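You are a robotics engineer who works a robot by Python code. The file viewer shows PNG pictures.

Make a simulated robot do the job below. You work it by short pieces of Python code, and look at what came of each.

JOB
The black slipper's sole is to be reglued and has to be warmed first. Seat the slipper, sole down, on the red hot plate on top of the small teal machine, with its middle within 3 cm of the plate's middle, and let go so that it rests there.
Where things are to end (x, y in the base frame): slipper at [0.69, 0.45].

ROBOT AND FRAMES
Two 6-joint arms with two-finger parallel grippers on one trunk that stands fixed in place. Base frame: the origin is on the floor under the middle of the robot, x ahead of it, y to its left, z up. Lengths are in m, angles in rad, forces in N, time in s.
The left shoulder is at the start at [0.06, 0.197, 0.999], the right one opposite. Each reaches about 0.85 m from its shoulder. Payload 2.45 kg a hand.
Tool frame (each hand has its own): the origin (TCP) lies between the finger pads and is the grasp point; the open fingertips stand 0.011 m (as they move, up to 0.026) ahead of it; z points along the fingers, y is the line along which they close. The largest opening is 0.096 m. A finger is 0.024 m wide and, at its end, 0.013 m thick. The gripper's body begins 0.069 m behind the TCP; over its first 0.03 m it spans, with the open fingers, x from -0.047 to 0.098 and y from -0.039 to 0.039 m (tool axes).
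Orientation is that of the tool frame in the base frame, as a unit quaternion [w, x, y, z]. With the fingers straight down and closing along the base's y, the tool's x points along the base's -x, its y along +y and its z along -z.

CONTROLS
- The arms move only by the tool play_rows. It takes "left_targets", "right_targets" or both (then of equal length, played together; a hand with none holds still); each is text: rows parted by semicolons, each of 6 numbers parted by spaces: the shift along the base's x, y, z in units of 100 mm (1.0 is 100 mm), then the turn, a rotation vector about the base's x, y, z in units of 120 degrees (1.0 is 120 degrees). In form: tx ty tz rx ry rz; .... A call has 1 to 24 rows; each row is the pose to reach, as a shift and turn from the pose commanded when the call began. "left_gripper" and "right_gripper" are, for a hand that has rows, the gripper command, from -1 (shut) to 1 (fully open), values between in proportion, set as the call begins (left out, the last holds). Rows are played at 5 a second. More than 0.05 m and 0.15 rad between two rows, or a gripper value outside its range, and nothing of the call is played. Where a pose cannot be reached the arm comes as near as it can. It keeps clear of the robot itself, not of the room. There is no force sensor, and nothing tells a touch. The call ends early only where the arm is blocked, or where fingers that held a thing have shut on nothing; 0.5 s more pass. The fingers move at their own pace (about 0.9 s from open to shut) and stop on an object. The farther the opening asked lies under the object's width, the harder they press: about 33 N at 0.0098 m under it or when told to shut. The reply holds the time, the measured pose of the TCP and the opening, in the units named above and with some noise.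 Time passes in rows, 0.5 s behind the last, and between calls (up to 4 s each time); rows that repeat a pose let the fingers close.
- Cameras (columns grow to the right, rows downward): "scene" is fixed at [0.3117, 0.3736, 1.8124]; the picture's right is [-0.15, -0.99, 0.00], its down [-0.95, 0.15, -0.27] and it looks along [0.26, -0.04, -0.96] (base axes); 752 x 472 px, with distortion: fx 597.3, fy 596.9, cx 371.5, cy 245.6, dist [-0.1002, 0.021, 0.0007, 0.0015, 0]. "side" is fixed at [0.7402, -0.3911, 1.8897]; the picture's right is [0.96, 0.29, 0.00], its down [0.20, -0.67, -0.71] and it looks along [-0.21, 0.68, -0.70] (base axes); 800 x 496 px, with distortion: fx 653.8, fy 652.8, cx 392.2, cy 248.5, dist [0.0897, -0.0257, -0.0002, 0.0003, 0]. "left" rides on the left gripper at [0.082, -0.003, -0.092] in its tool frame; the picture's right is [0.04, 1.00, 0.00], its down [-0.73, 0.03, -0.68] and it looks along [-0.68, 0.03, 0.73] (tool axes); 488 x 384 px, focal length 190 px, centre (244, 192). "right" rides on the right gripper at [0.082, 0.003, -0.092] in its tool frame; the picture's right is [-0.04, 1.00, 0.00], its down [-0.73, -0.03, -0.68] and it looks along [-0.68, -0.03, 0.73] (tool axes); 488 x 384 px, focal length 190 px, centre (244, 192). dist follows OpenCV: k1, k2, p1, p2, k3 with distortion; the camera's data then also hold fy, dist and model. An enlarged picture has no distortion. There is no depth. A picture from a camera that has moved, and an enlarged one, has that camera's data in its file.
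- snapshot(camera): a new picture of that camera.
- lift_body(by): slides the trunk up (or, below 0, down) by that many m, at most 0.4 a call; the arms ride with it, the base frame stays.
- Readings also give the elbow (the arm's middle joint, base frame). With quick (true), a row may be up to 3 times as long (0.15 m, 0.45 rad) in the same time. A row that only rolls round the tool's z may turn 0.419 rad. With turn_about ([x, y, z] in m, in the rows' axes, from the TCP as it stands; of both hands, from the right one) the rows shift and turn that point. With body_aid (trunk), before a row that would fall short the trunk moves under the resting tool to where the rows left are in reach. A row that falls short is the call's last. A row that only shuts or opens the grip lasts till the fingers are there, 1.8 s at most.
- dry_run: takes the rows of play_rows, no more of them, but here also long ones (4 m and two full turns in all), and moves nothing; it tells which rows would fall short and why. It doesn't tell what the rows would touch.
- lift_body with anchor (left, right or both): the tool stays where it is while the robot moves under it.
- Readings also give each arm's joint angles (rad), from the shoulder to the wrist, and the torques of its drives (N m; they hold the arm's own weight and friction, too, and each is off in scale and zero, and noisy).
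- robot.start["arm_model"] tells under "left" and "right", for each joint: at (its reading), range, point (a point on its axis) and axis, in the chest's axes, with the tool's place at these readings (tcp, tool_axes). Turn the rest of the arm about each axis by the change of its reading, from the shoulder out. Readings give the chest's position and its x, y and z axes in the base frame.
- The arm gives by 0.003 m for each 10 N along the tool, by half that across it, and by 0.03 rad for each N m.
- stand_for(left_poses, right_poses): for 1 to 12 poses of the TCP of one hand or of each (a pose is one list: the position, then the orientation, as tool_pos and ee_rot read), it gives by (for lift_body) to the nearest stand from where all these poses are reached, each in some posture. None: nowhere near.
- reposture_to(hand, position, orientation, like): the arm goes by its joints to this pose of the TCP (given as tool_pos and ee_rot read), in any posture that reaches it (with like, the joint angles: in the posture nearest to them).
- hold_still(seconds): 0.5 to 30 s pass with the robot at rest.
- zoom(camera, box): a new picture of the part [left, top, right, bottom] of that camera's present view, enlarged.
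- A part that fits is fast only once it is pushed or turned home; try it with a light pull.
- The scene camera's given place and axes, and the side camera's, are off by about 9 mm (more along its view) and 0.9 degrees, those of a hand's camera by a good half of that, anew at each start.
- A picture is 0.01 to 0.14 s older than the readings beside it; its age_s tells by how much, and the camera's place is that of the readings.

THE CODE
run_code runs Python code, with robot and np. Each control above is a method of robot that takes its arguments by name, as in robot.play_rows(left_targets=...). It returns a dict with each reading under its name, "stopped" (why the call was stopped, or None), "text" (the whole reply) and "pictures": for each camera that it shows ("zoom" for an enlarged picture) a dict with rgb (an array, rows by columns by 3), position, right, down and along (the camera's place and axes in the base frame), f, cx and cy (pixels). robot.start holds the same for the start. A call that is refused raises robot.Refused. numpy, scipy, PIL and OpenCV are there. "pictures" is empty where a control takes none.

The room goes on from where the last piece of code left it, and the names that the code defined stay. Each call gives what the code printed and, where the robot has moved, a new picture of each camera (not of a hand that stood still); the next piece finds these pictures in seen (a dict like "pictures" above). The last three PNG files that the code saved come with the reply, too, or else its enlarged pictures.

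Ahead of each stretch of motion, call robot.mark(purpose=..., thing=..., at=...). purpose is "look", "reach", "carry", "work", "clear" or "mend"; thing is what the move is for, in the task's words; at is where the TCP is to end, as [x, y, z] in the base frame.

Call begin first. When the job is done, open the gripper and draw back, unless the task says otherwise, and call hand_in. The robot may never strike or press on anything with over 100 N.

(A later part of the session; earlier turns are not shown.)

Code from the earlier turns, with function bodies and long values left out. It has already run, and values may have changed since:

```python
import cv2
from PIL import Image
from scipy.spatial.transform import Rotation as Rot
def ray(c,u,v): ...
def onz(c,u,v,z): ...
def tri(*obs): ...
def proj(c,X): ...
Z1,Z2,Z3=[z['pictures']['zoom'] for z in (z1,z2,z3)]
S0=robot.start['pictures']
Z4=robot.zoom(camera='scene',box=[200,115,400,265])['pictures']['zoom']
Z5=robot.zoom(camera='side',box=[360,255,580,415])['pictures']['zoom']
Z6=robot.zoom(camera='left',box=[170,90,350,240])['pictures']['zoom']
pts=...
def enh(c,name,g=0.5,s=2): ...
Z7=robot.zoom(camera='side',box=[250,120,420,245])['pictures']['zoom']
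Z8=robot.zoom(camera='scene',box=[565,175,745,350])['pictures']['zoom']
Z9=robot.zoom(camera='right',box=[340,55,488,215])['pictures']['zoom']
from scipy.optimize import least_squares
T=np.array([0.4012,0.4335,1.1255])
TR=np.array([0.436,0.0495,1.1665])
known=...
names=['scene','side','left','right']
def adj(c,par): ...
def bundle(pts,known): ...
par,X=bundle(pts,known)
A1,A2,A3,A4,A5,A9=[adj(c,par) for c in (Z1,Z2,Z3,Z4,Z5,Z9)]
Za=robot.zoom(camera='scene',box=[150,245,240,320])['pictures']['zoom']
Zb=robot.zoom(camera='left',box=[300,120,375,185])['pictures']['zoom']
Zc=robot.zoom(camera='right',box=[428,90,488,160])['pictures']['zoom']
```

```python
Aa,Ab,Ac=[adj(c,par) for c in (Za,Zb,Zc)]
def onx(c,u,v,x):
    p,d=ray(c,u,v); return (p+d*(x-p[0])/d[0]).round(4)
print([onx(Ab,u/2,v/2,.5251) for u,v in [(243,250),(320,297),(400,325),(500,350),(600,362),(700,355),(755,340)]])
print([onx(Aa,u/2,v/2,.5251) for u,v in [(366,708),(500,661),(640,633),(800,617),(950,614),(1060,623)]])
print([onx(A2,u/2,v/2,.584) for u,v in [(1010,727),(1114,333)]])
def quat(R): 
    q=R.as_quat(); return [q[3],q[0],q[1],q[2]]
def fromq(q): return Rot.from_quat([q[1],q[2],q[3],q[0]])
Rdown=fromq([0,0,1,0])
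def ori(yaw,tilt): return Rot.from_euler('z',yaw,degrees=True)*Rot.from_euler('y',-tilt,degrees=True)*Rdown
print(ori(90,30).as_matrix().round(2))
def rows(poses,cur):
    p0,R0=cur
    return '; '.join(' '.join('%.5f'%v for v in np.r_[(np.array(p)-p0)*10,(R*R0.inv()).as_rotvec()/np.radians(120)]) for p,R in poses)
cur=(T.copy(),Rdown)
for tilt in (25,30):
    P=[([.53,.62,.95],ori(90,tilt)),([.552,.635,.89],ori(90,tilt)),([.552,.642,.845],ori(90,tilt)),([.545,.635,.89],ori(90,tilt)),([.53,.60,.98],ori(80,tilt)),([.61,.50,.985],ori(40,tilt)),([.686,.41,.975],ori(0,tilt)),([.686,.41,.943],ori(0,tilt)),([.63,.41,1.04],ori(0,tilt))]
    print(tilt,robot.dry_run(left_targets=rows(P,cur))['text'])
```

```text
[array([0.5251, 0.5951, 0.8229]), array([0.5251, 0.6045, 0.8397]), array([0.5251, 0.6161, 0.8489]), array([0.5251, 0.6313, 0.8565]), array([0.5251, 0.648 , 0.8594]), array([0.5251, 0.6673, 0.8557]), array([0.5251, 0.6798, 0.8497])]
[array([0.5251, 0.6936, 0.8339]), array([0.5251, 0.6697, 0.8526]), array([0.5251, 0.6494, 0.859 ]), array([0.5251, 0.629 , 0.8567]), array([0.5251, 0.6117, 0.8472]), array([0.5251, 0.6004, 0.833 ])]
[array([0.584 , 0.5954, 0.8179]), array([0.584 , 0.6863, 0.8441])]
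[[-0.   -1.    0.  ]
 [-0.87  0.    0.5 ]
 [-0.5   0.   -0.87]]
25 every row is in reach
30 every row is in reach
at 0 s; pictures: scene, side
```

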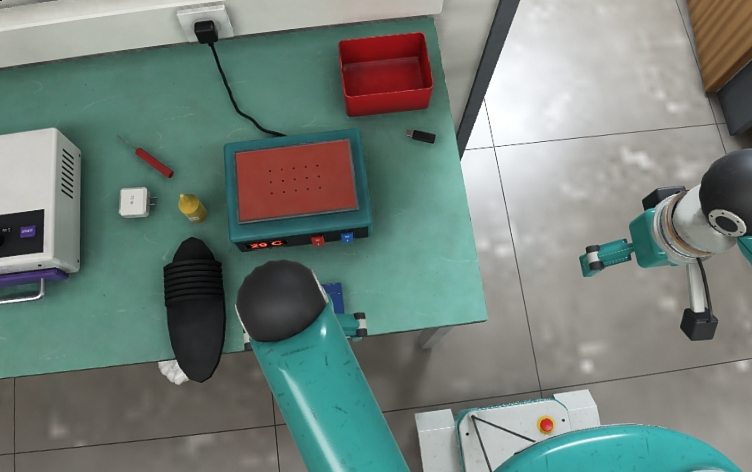

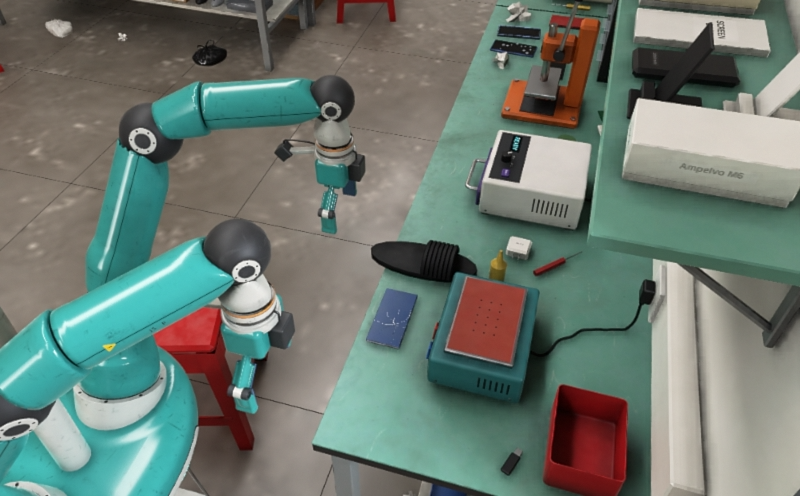

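```python
from math import comb
def bez(P,s):
    P=np.array(P,float);n=len(P)-1
    return sum(comb(n,i)*s**i*(1-s)**(n-i)*P[i] for i in range(n+1))
def ease(t,a=.25):
    v=1/(1-a)
    return v*t*t/(2*a) if t<a else (1-v*(1-t)**2/(2*a) if t>1-a else v*(t-a/2))
def steps(P,cur):
    Q=[cur]+P
    return max(np.linalg.norm(np.array(b[0])-a[0]) for a,b in zip(Q,Q[1:])),max((b[1]*a[1].inv()).magnitude() for a,b in zip(Q,Q[1:]))
TILT=27
Rg=ori(90,TILT); G=np.array([.552,.647,.848]); zt=Rg.as_matrix()[:,2]
pre=G-.055*zt
N=17
P=[(bez([cur[0],cur[0]+[.06,.07,-.02],pre-.10*zt,pre],ease(i/N)),ori(90*ease(i/N),TILT*ease(i/N))) for i in range(1,N+1)]
print(steps(P,cur))
d=robot.dry_run(left_targets=rows(P,cur))['text'];print(d)
if 'every row' in d:
    robot.mark(purpose='reach',thing='black slipper',at=G.tolist())
    r=robot.play_rows(left_targets=rows(P,cur),left_gripper=1); cur=P[-1]
    print(r['text'],cur[0],quat(cur[1]))
```

```text
(np.float64(0.029265848154770225), 0.1286175568192452)
every row is in reach
clock: 4.6
left_tool_pos: [0.5508, 0.6227, 0.8979]
left_ee_rot: [-0.164, 0.688, -0.688, -0.165]
left_opening: 0.0961
left_joint angles: [0.506, 0.843, 0.0, 0.826, -0.782, 1.138, 1.283]
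left_joint torques: [-4.51, -21.42, 0.4, -6.88, -0.5, -0.14, -0.02]
left_elbow: [0.3001, 0.3856, 1.1378]
right_tool_pos: [0.4365, 0.0502, 1.1658]
right_ee_rot: [-0.002, 0.0, 1.0, -0.001]
right_opening: 0.0959
right_joint angles: [-0.771, 0.686, 0.0, 0.852, -0.257, 1.845, 0.733]
right_joint torques: [-4.19, -14.18, 0.08, -4.45, 0.02, 0.01, 0.08]
right_elbow: [0.232, -0.1243, 1.2811]
left joints allow a turn about the tool's z of: [4.189, -1.571]
trunk travel left (down, up): [-0.474, 0.116]
chest position: [0.0003, -0.0012, 0.9977]
chest axes: [[1.0, 0.0, -0.0006], [0.0, 1.0, 0.0], [0.0006, 0.0, 1.0]] [0.552      0.62203052 0.89700536] [np.float64(0.16507079981907166), np.float64(-0.6875693645350205), np.float64(0.6875693645350206), np.float64(0.16507079981907166)]
at 5 s; pictures: scene, left, side
```

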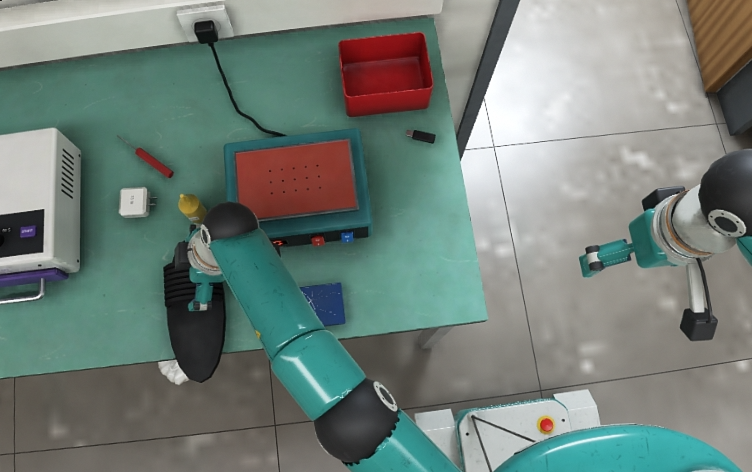

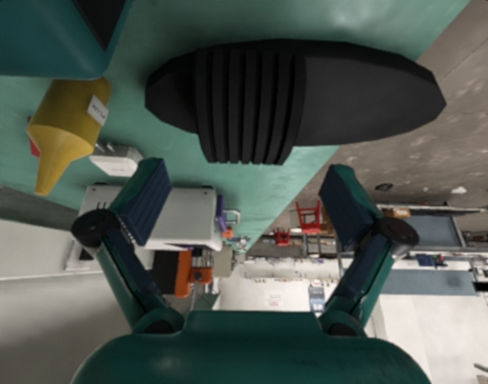

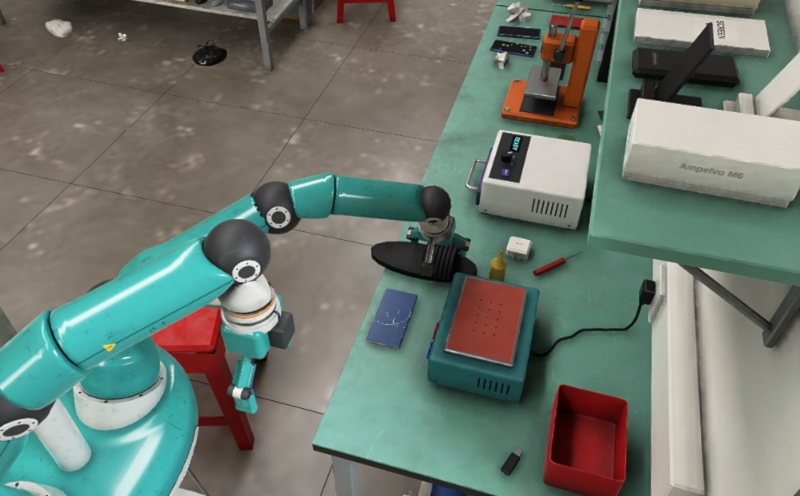

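```python
L1=robot.zoom(camera='left',box=[130,10,460,230])['pictures']['zoom'];L1['name']='left'
Sd=robot.zoom(camera='side',box=[370,190,520,300])['pictures']['zoom'];Sd['name']='side'
def model(c=np.array([.5117,.6455,.818]),R=Rot.identity()):
    t=np.linspace(0,2*np.pi,21); out=[np.c_[.1267*np.cos(t),.049*np.sin(t),0*t]]
    t=np.linspace(0,np.pi,11)
    for x in (.005,.0755): out.append(np.c_[x+0*t,.045*np.cos(t),.036*np.sin(t)])
    return [R.apply(o)+c for o in out]
def over(c,name,lines,g=.5,s=2):
    a=(255*(c['rgb']/255.)**g).astype(np.uint8); a=cv2.resize(a,None,fx=s,fy=s,interpolation=cv2.INTER_CUBIC)
    for cam,col in ((adj(c,par),(255,255,0)),):
        for l in lines:
            q=np.array([proj(cam,p)*s for p in l]).round().astype(np.int32); cv2.polylines(a,[q],False,col,1)
    Image.fromarray(a).save(name)
def pads(p,R,w=.048): return [p+R.apply([[-.012,s*w,-.02],[-.012,s*w,.011],[.012,s*w,.011],[.012,s*w,-.02]]) for s in (1,-1)]
pp=pads(np.array(r['left_tool_pos']),fromq(r['left_ee_rot']))
over(L1,'a.png',model()+pp);over(Sd,'b.png',model()+pp)
```

```text
at 5 s; pictures: a.png, b.png
```

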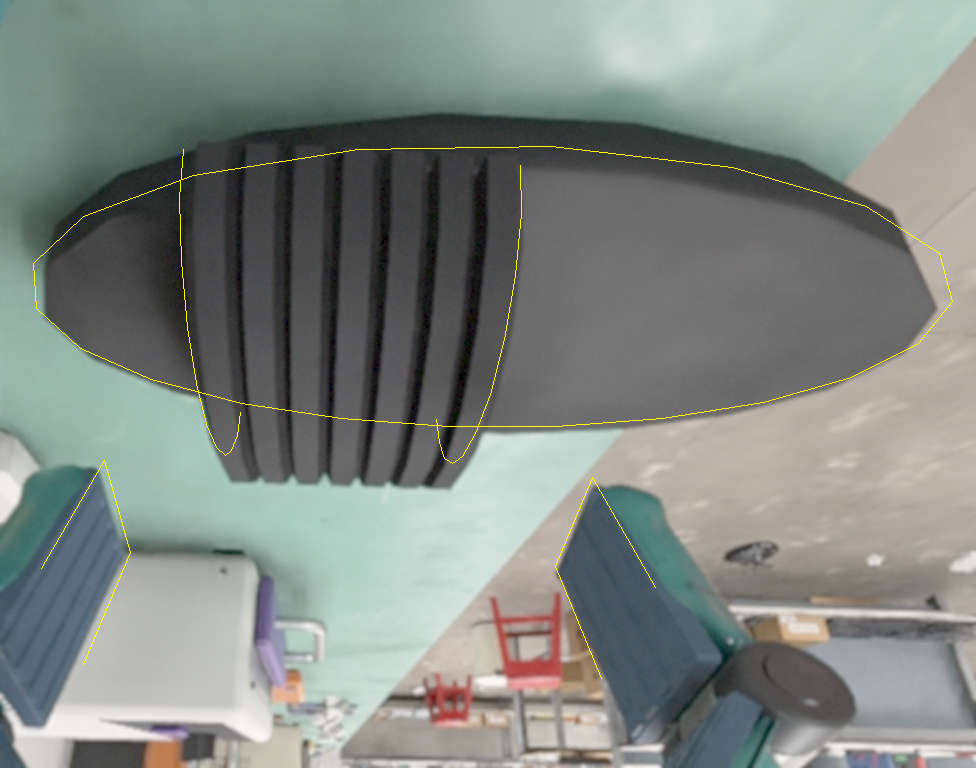

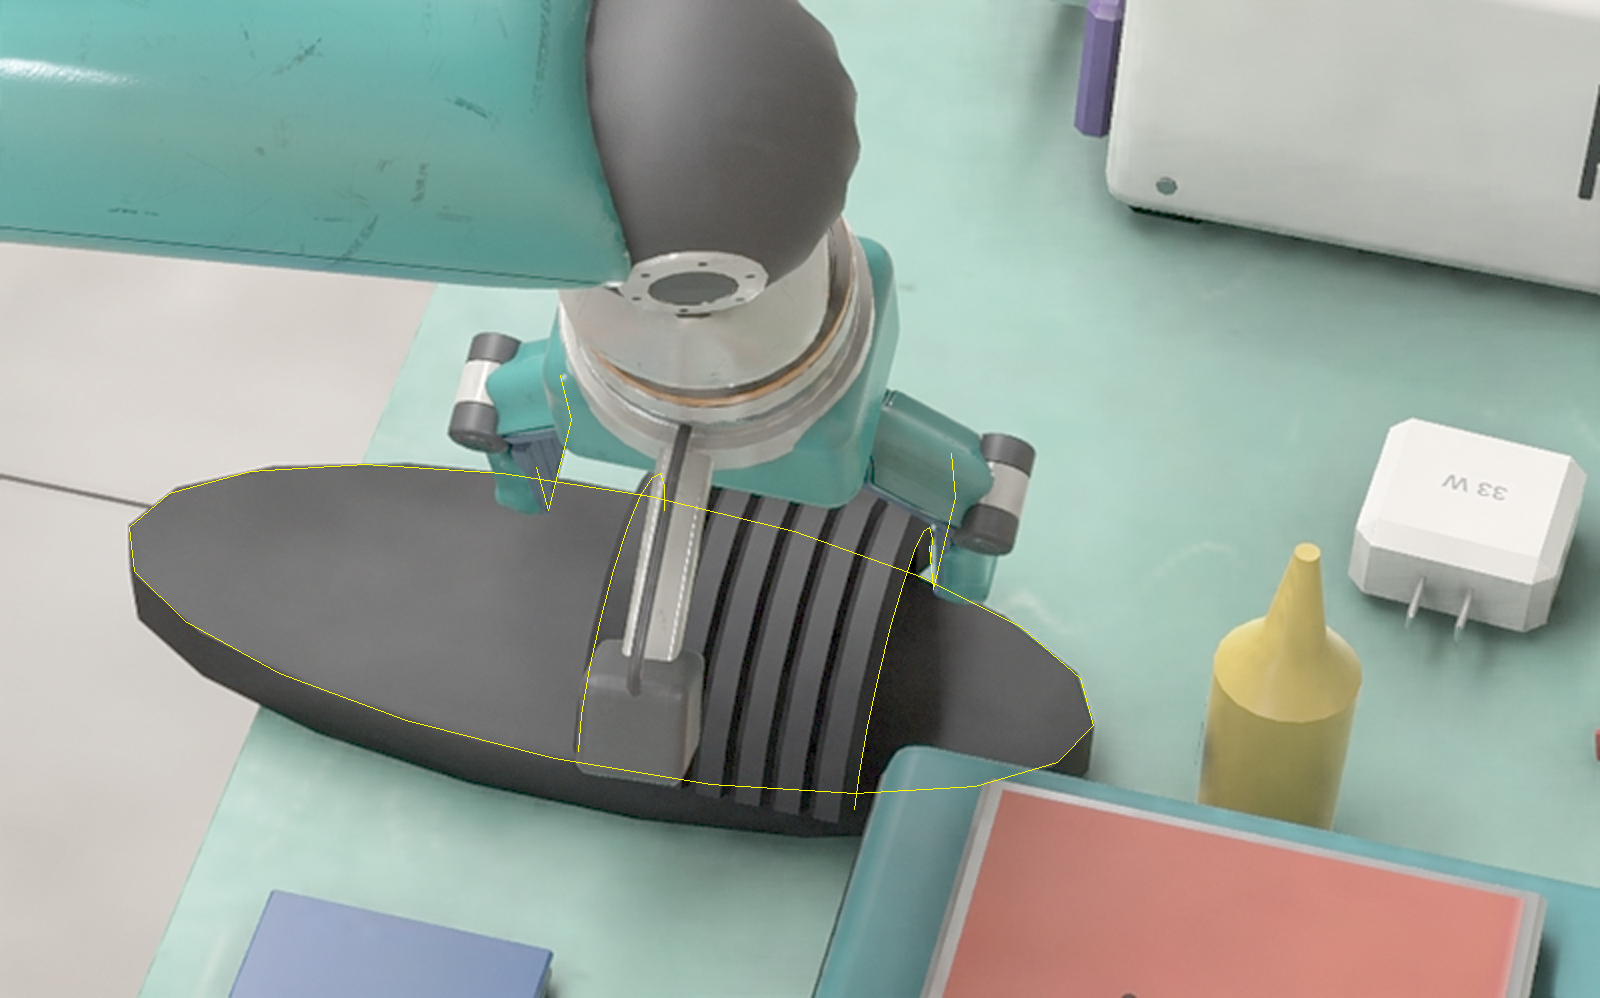

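```python
G=np.array([.5525,.647,.847])
P=[(cur[0]+(G-cur[0])*s,Rg) for s in (.2,.5,.8,.95,1)]
robot.mark(purpose='reach',thing='black slipper',at=G.tolist())
r=robot.play_rows(left_targets=rows(P,cur)); cur=P[-1]
print(r['stopped'],r['left_tool_pos'],r['left_joint torques'])
if r['stopped'] is None and np.linalg.norm(np.array(r['left_tool_pos'])-G)<.004:
    r=robot.play_rows(left_targets='0 0 0 0 0 0',left_gripper=-1)
    print(r['text'])
```

```text
None [0.5532, 0.647, 0.8485] [-4.48, -22.86, 0.43, -6.75, -0.58, -0.31, 0.04]
clock: 7.3
left_tool_pos: [0.553, 0.6461, 0.8498]
left_ee_rot: [0.164, -0.687, 0.688, 0.166]
left_opening: 0.071
left_joint angles: [0.562, 0.96, 0.0, 0.724, -0.775, 1.087, 1.25]
left_joint torques: [-4.02, -21.89, 0.2, -6.29, -0.6, -0.17, 0.06]
left_elbow: [0.3084, 0.4017, 1.1004]
right_tool_pos: [0.4366, 0.05, 1.1658]
right_ee_rot: [-0.002, 0.0, 1.0, -0.001]
right_opening: 0.0959
right_joint angles: [-0.771, 0.686, 0.0, 0.852, -0.257, 1.845, 0.733]
right_joint torques: [-4.08, -14.07, -0.11, -5.18, 0.06, 0.02, 0.0]
right_elbow: [0.232, -0.1243, 1.2811]
left joints allow a turn about the tool's z of: [4.189, -1.745]
trunk travel left (down, up): [-0.474, 0.116]
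chest position: [0.0004, -0.0012, 0.9977]
chest axes: [[1.0, 0.0, -0.0007], [0.0, 1.0, 0.0001], [0.0007, -0.0001, 1.0]]
at 7 s; pictures: scene, left, side
```

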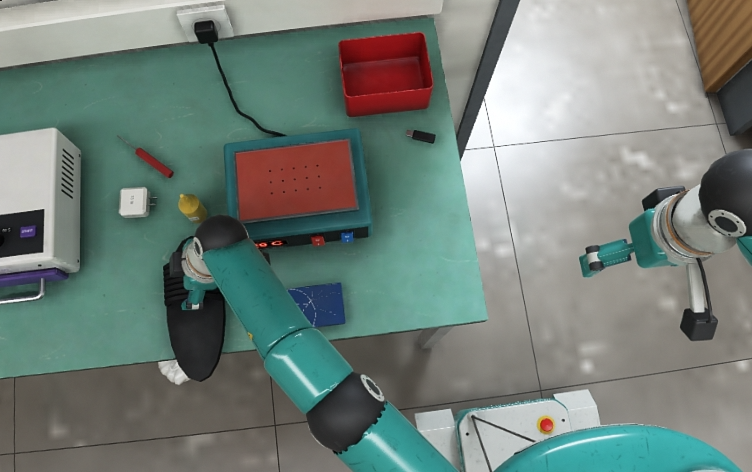

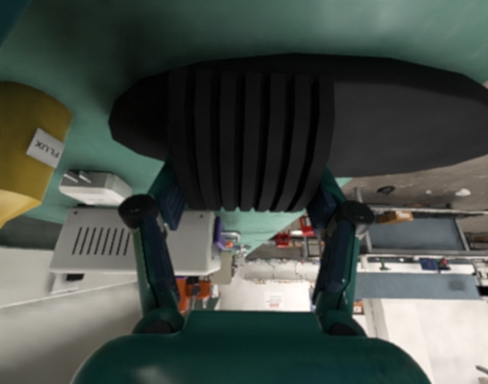

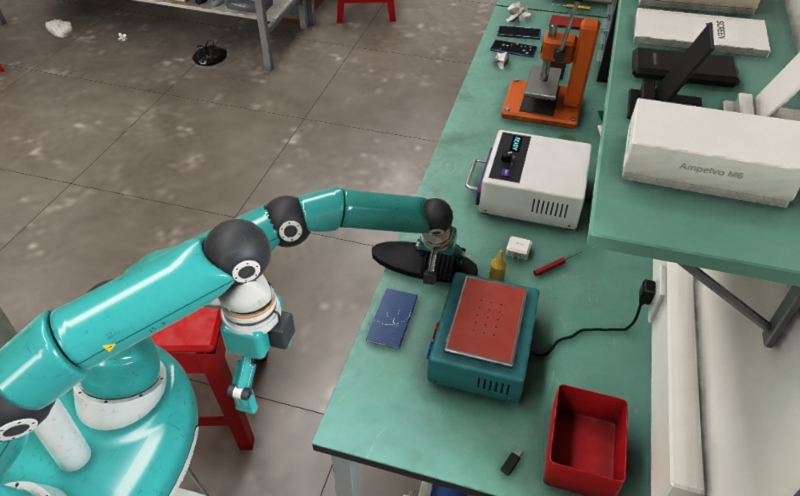

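```python
H0=seen['left']; rg=r
U=np.array([.533,.622,.985])
N=8
P=[(bez([cur[0],cur[0]+[-.003,0,.07],U],ease(i/N)),Rg) for i in range(1,N+1)]
d=robot.dry_run(left_targets=rows(P,cur))['text'];print(d,steps(P,cur))
if 'every row' in d:
    robot.mark(purpose='carry',thing='black slipper',at=[.69,.408,.946])
    r=robot.play_rows(left_targets=rows(P,cur)); cur=P[-1]
    print(r['text'])
    Sd=robot.zoom(camera='side',box=[340,140,540,300])['pictures']['zoom'];Sd['name']='side'
    Sc=robot.zoom(camera='scene',box=[90,150,290,390])['pictures']['zoom'];Sc['name']='scene'
    def held(r):
        dR=fromq(r['left_ee_rot'])*fromq(rg['left_ee_rot']).inv()
        return np.array(r['left_tool_pos'])+dR.apply(np.array([.5122,.6455,.818])-rg['left_tool_pos']),dR
    over(Sd,'a.png',model(*held(r)));over(Sc,'b.png',model(*held(r)))
```

```text
every row is in reach (np.float64(0.024074140402330215), 0.0)
clock: 9.4
left_tool_pos: [0.5334, 0.619, 0.9857]
left_ee_rot: [0.164, -0.687, 0.688, 0.165]
left_opening: 0.071
left_joint angles: [0.468, 0.714, 0.0, 0.785, -0.749, 1.286, 1.185]
left_joint torques: [-4.36, -20.44, 0.12, -7.23, -0.72, -0.29, 0.03]
left_elbow: [0.2778, 0.3793, 1.1772]
right_tool_pos: [0.4367, 0.0503, 1.1658]
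right_ee_rot: [-0.002, 0.0, 1.0, -0.001]
right_opening: 0.0959
right_joint angles: [-0.771, 0.686, 0.0, 0.852, -0.257, 1.845, 0.733]
right_joint torques: [-4.03, -13.89, 0.09, -5.22, 0.07, 0.07, 0.07]
right_elbow: [0.232, -0.1243, 1.2811]
left joints allow a turn about the tool's z of: [4.189, -1.745]
trunk travel left (down, up): [-0.474, 0.116]
chest position: [0.0005, -0.0011, 0.9977]
chest axes: [[1.0, 0.0, -0.0008], [0.0, 1.0, -0.0001], [0.0008, 0.0001, 1.0]]
at 9 s; pictures: scene, left, side, a.png, b.png
```

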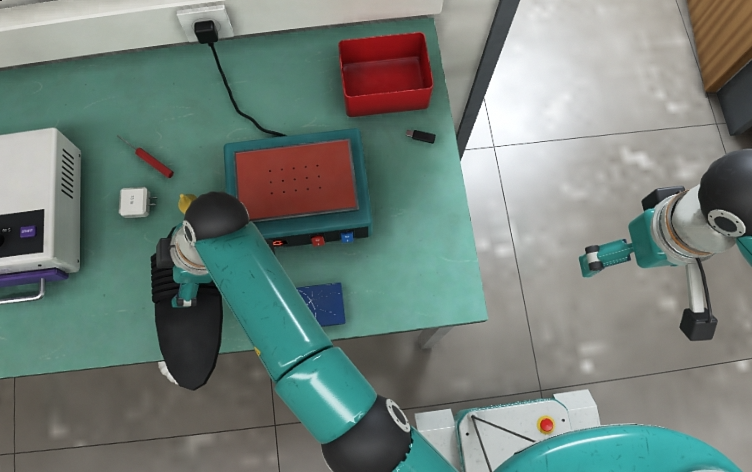

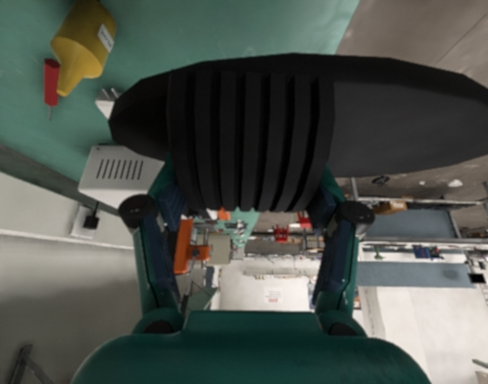

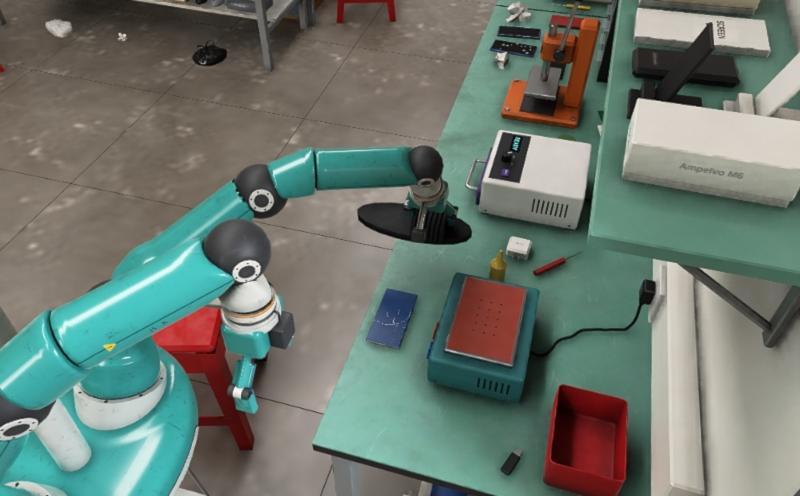

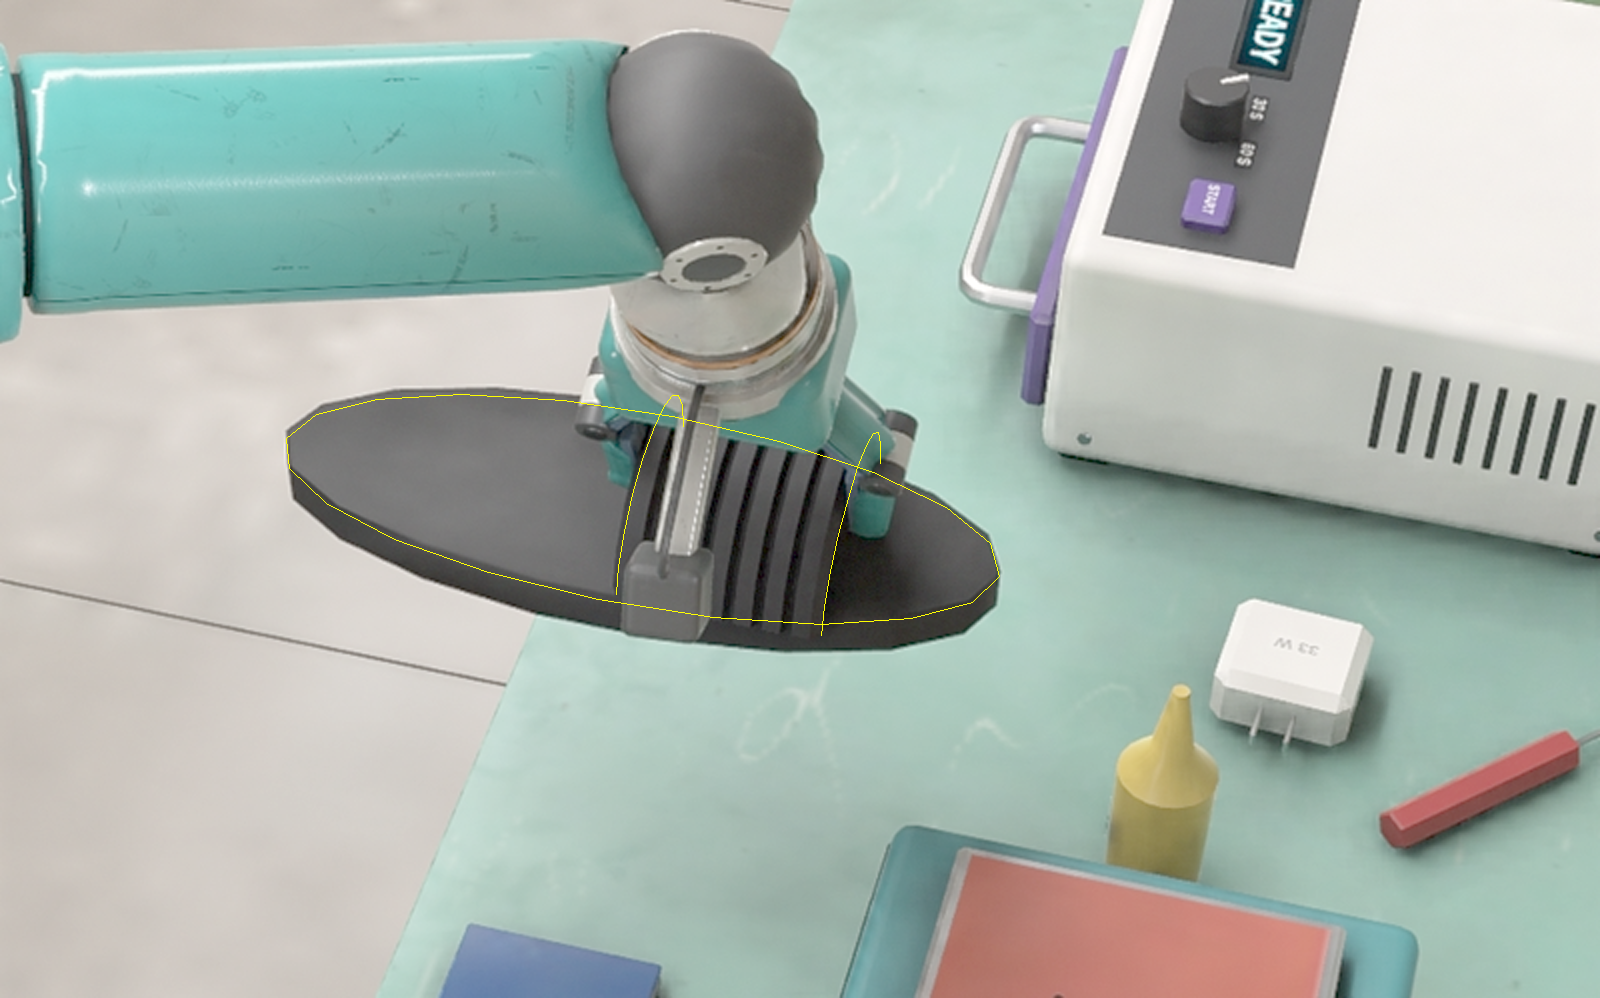

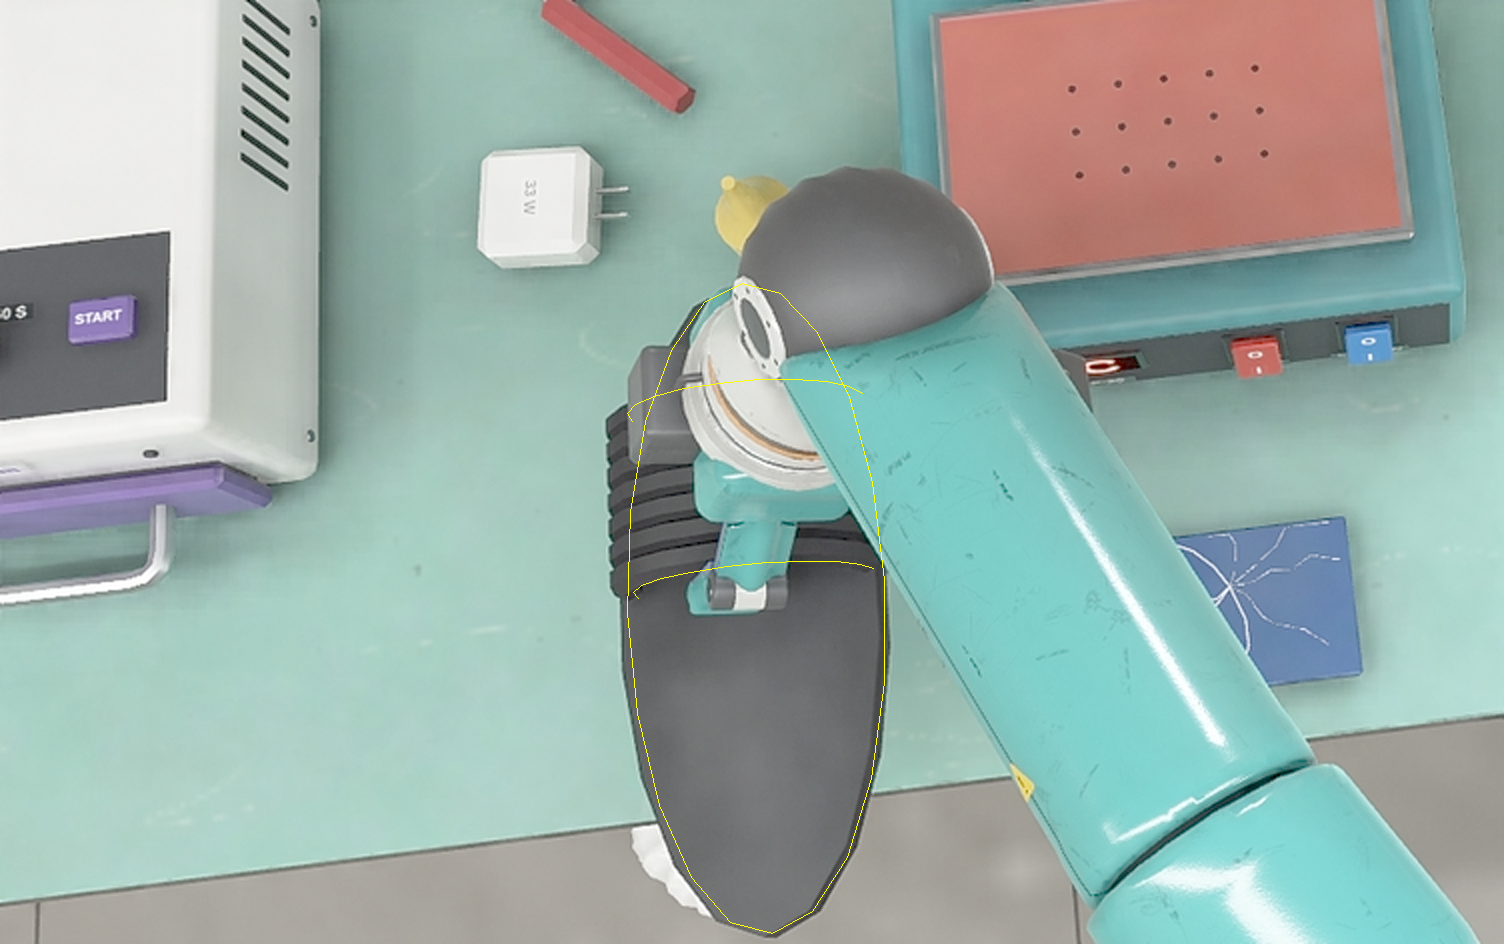

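```python
p,dv=ray(A2,78.5,239); print('sole bottom',p+dv*(X['heel r'][1]-p[1])/dv[1])
Rp=ori(0,TILT)
D=np.array([.690,.4085,.944])
N=16
above=D+[0,0,.02]
P=[(bez([cur[0],[.565,.545,.995],D+[-.005,.006,.055],above],ease(i/N)),ori(90*(1-ease(i/N)),TILT)) for i in range(1,N+1)]
P+=[(D+[0,0,h],Rp) for h in (.012,.006,.002,0)]
d=robot.dry_run(left_targets=rows(P,cur))['text'];print(d,steps(P,cur))
if 'every row' in d:
    robot.mark(purpose='carry',thing='black slipper',at=D.tolist())
    r=robot.play_rows(left_targets=rows(P,cur)); cur=P[-1]
    print(r['text'])
    Sd=robot.zoom(camera='side',box=[380,225,600,405])['pictures']['zoom'];Sd['name']='side'
    Sc=robot.zoom(camera='scene',box=[190,105,400,265])['pictures']['zoom'];Sc['name']='scene'
    Sr=robot.zoom(camera='right',box=[340,125,488,240])['pictures']['zoom'];Sr['name']='right'
    print(held(r)[0])
    over(Sd,'a.png',model(*held(r)));over(Sc,'b.png',model(*held(r)));over(Sr,'c.png',model(*held(r)))
```

```text
sole bottom [0.39271808 0.62848084 0.80322564]
every row is in reach (np.float64(0.02879934304035614), 0.13089969389957493)
clock: 13.6
left_tool_pos: [0.6904, 0.4081, 0.9457]
left_ee_rot: [0.234, 0.0, 0.972, 0.001]
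left_opening: 0.071
left_joint angles: [0.272, 0.782, 0.0, 0.925, -0.225, 0.888, -0.265]
left_joint torques: [-4.15, -19.01, 0.08, -5.84, -0.15, -0.38, 0.02]
left_elbow: [0.3084, 0.3367, 1.175]
right_tool_pos: [0.4365, 0.05, 1.1659]
right_ee_rot: [-0.002, 0.0, 1.0, -0.001]
right_opening: 0.0959
right_joint angles: [-0.771, 0.686, 0.0, 0.852, -0.257, 1.845, 0.733]
right_joint torques: [-4.0, -14.36, -0.06, -4.93, 0.03, -0.07, 0.09]
right_elbow: [0.232, -0.1243, 1.2811]
left joints allow a turn about the tool's z of: [2.618, -3.142]
trunk travel left (down, up): [-0.474, 0.116]
chest position: [0.0003, -0.0013, 0.9978]
chest axes: [[1.0, 0.0, -0.0006], [0.0, 1.0, 0.0001], [0.0006, -0.0001, 1.0]]
[0.6897965  0.44886314 0.91385283]
at 14 s; pictures: scene, left, side, a.png, b.png, c.png
```

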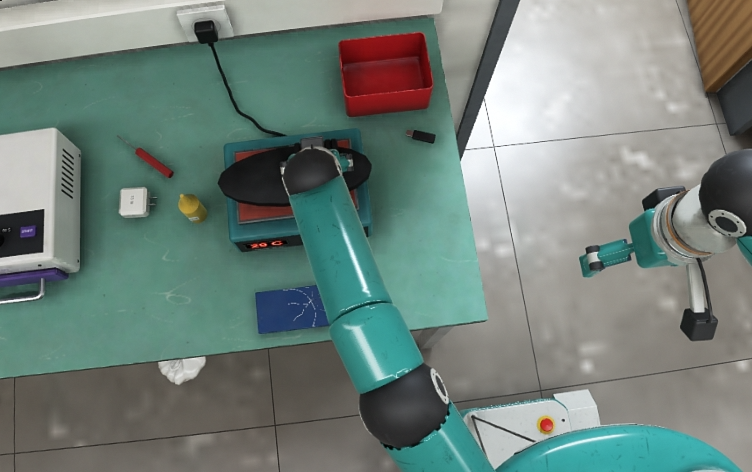

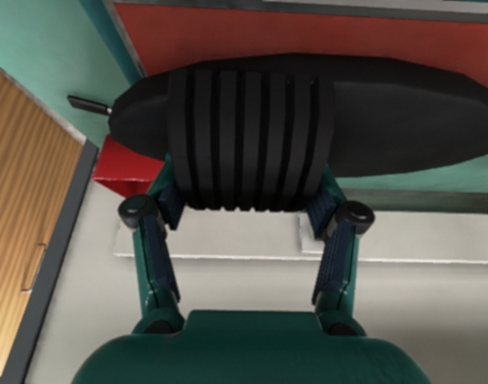

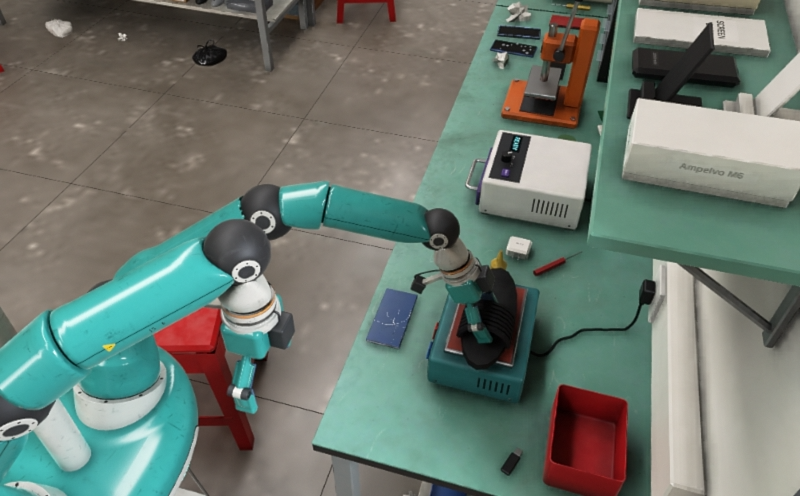

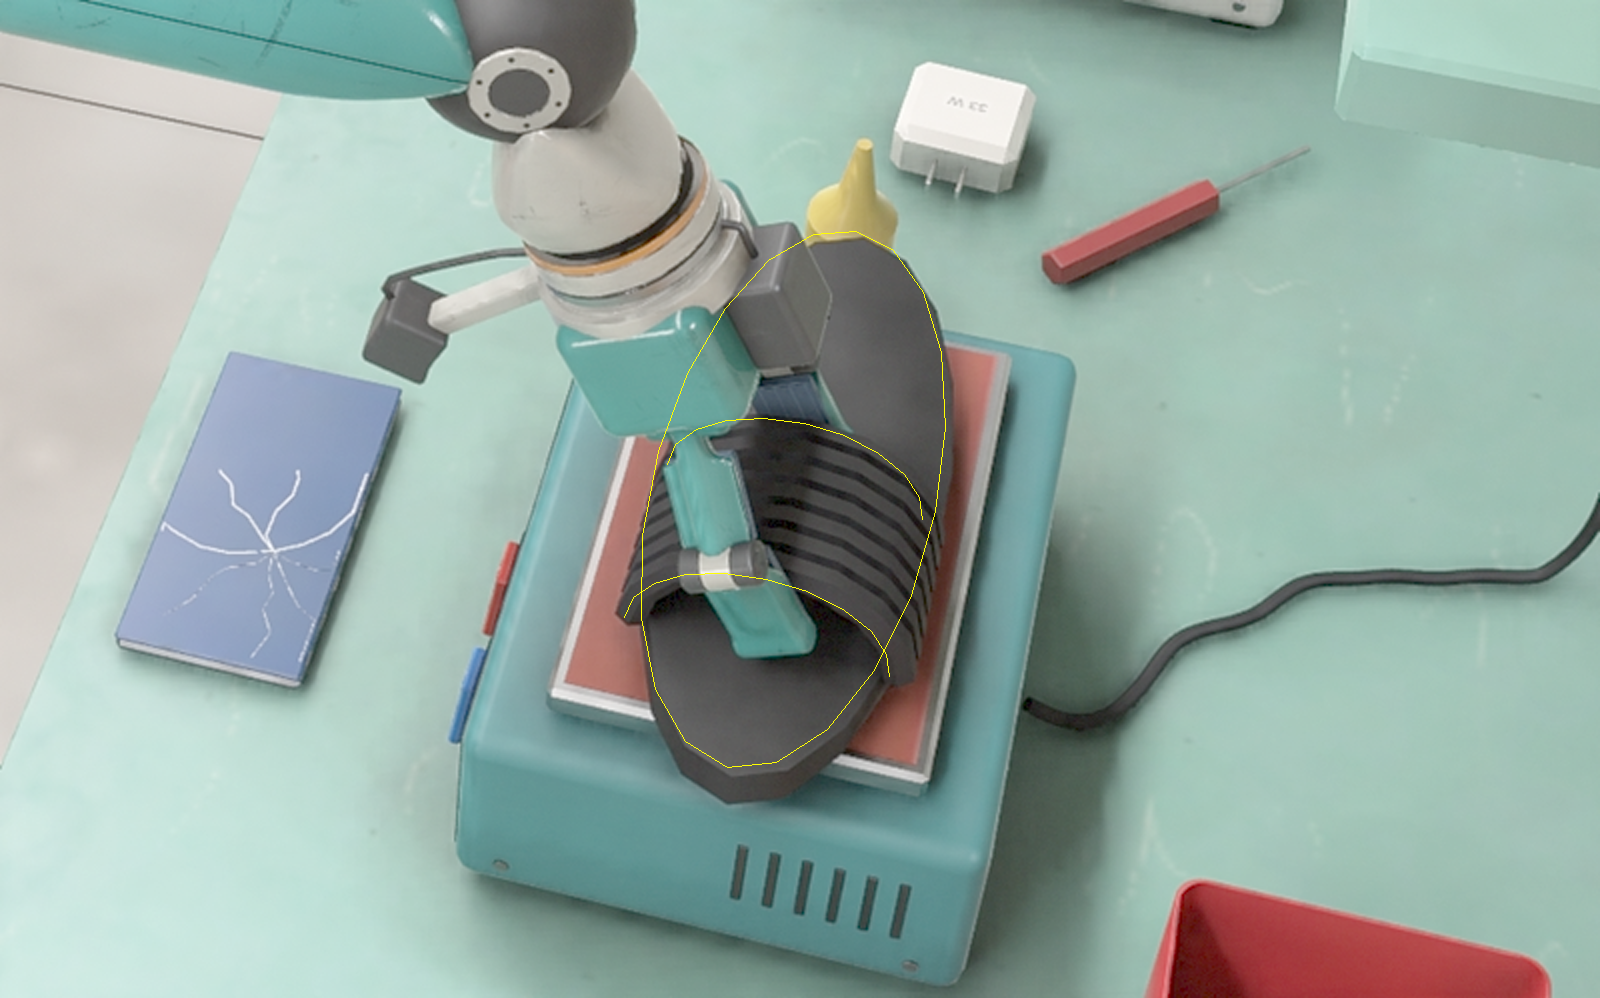

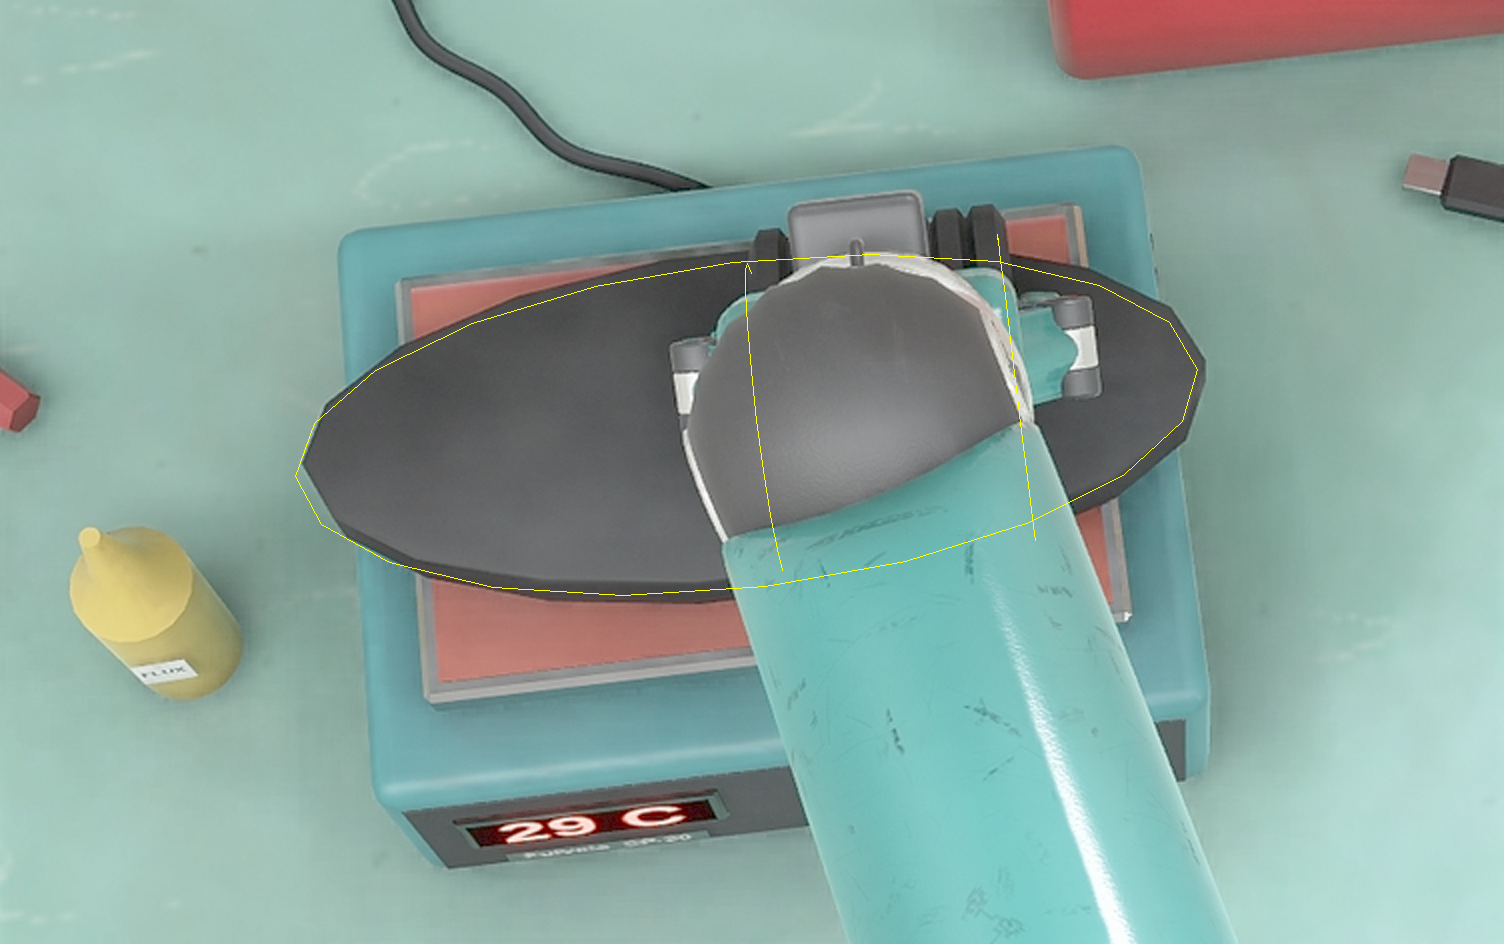

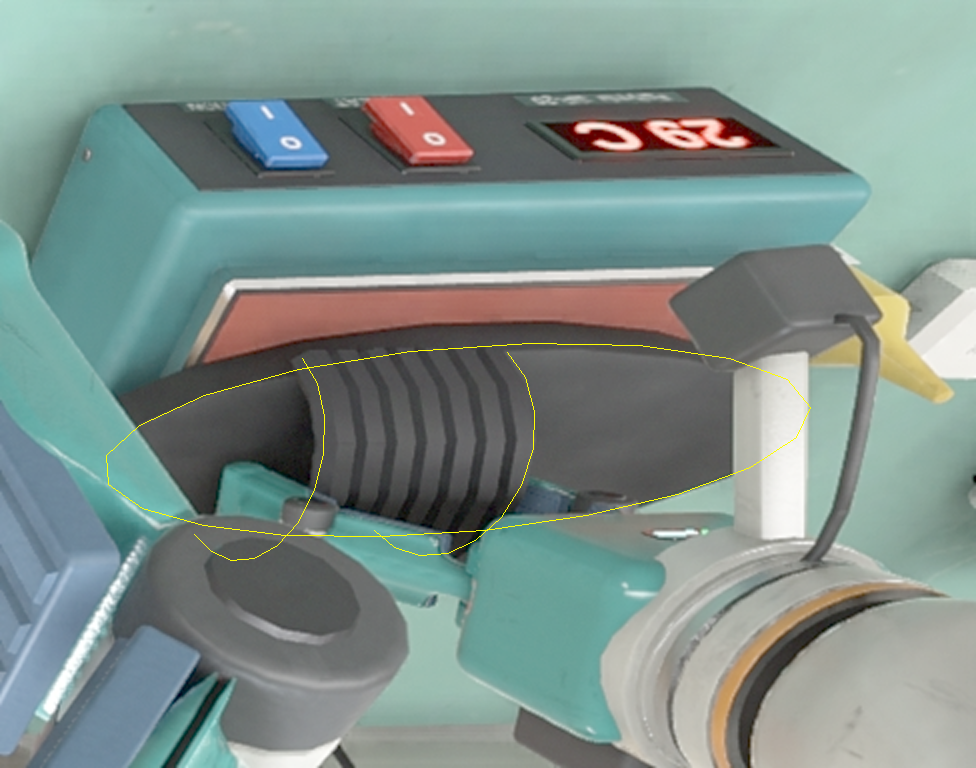

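```python
E=np.array([.52,.40,1.09])
robot.mark(purpose='clear',thing='black slipper',at=E.tolist())
r=robot.play_rows(left_targets='0 0 0 0 0 0',left_gripper=1)
print(r['stopped'],r['left_opening'],r['left_tool_pos'])
zt=Rp.as_matrix()[:,2];N=9
P=[(bez([cur[0],cur[0]-.12*zt,E],ease(i/N)),Rp) for i in range(1,N+1)]
d=robot.dry_run(left_targets=rows(P,cur))['text'];print(d,steps(P,cur))
if r['left_opening']>.09 and 'every row' in d:
    r=robot.play_rows(left_targets=rows(P,cur)); cur=P[-1]
    print(r['text'])
Sd=robot.zoom(camera='side',box=[380,225,600,405])['pictures']['zoom'];Sd['name']='side'
Sc=robot.zoom(camera='scene',box=[190,105,400,265])['pictures']['zoom'];Sc['name']='scene'
Sr=robot.zoom(camera='right',box=[340,125,488,240])['pictures']['zoom'];Sr['name']='right'
enh(Sd,'a.png',.6);enh(Sc,'b.png',.6);enh(Sr,'c.png',.6)
```

```text
None 0.0958 [0.6878, 0.4086, 0.9449]
every row is in reach (np.float64(0.03390467640336921), 0.0)
clock: 16.7
left_tool_pos: [0.52, 0.4002, 1.0904]
left_ee_rot: [0.234, 0.0, 0.972, 0.001]
left_opening: 0.0958
left_joint angles: [0.25, 0.141, 0.0, 1.501, -0.229, 0.956, -0.255]
left_joint torques: [-2.8, -11.6, 0.22, -7.35, 0.24, -0.59, -0.02]
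left_elbow: [0.1385, 0.3309, 1.2992]
right_tool_pos: [0.4364, 0.0502, 1.1659]
right_ee_rot: [-0.002, 0.0, 1.0, -0.001]
right_opening: 0.0959
right_joint angles: [-0.771, 0.686, 0.0, 0.852, -0.257, 1.845, 0.733]
right_joint torques: [-4.15, -14.61, 0.34, -5.02, 0.03, -0.07, 0.02]
right_elbow: [0.232, -0.1243, 1.2811]
left joints allow a turn about the tool's z of: [2.618, -3.142]
trunk travel left (down, up): [-0.474, 0.116]
chest position: [0.0003, -0.0011, 0.9977]
chest axes: [[1.0, 0.0, -0.0005], [0.0, 1.0, -0.0001], [0.0005, 0.0001, 1.0]]
at 17 s; pictures: scene, left, side, a.png, b.png, c.png
```

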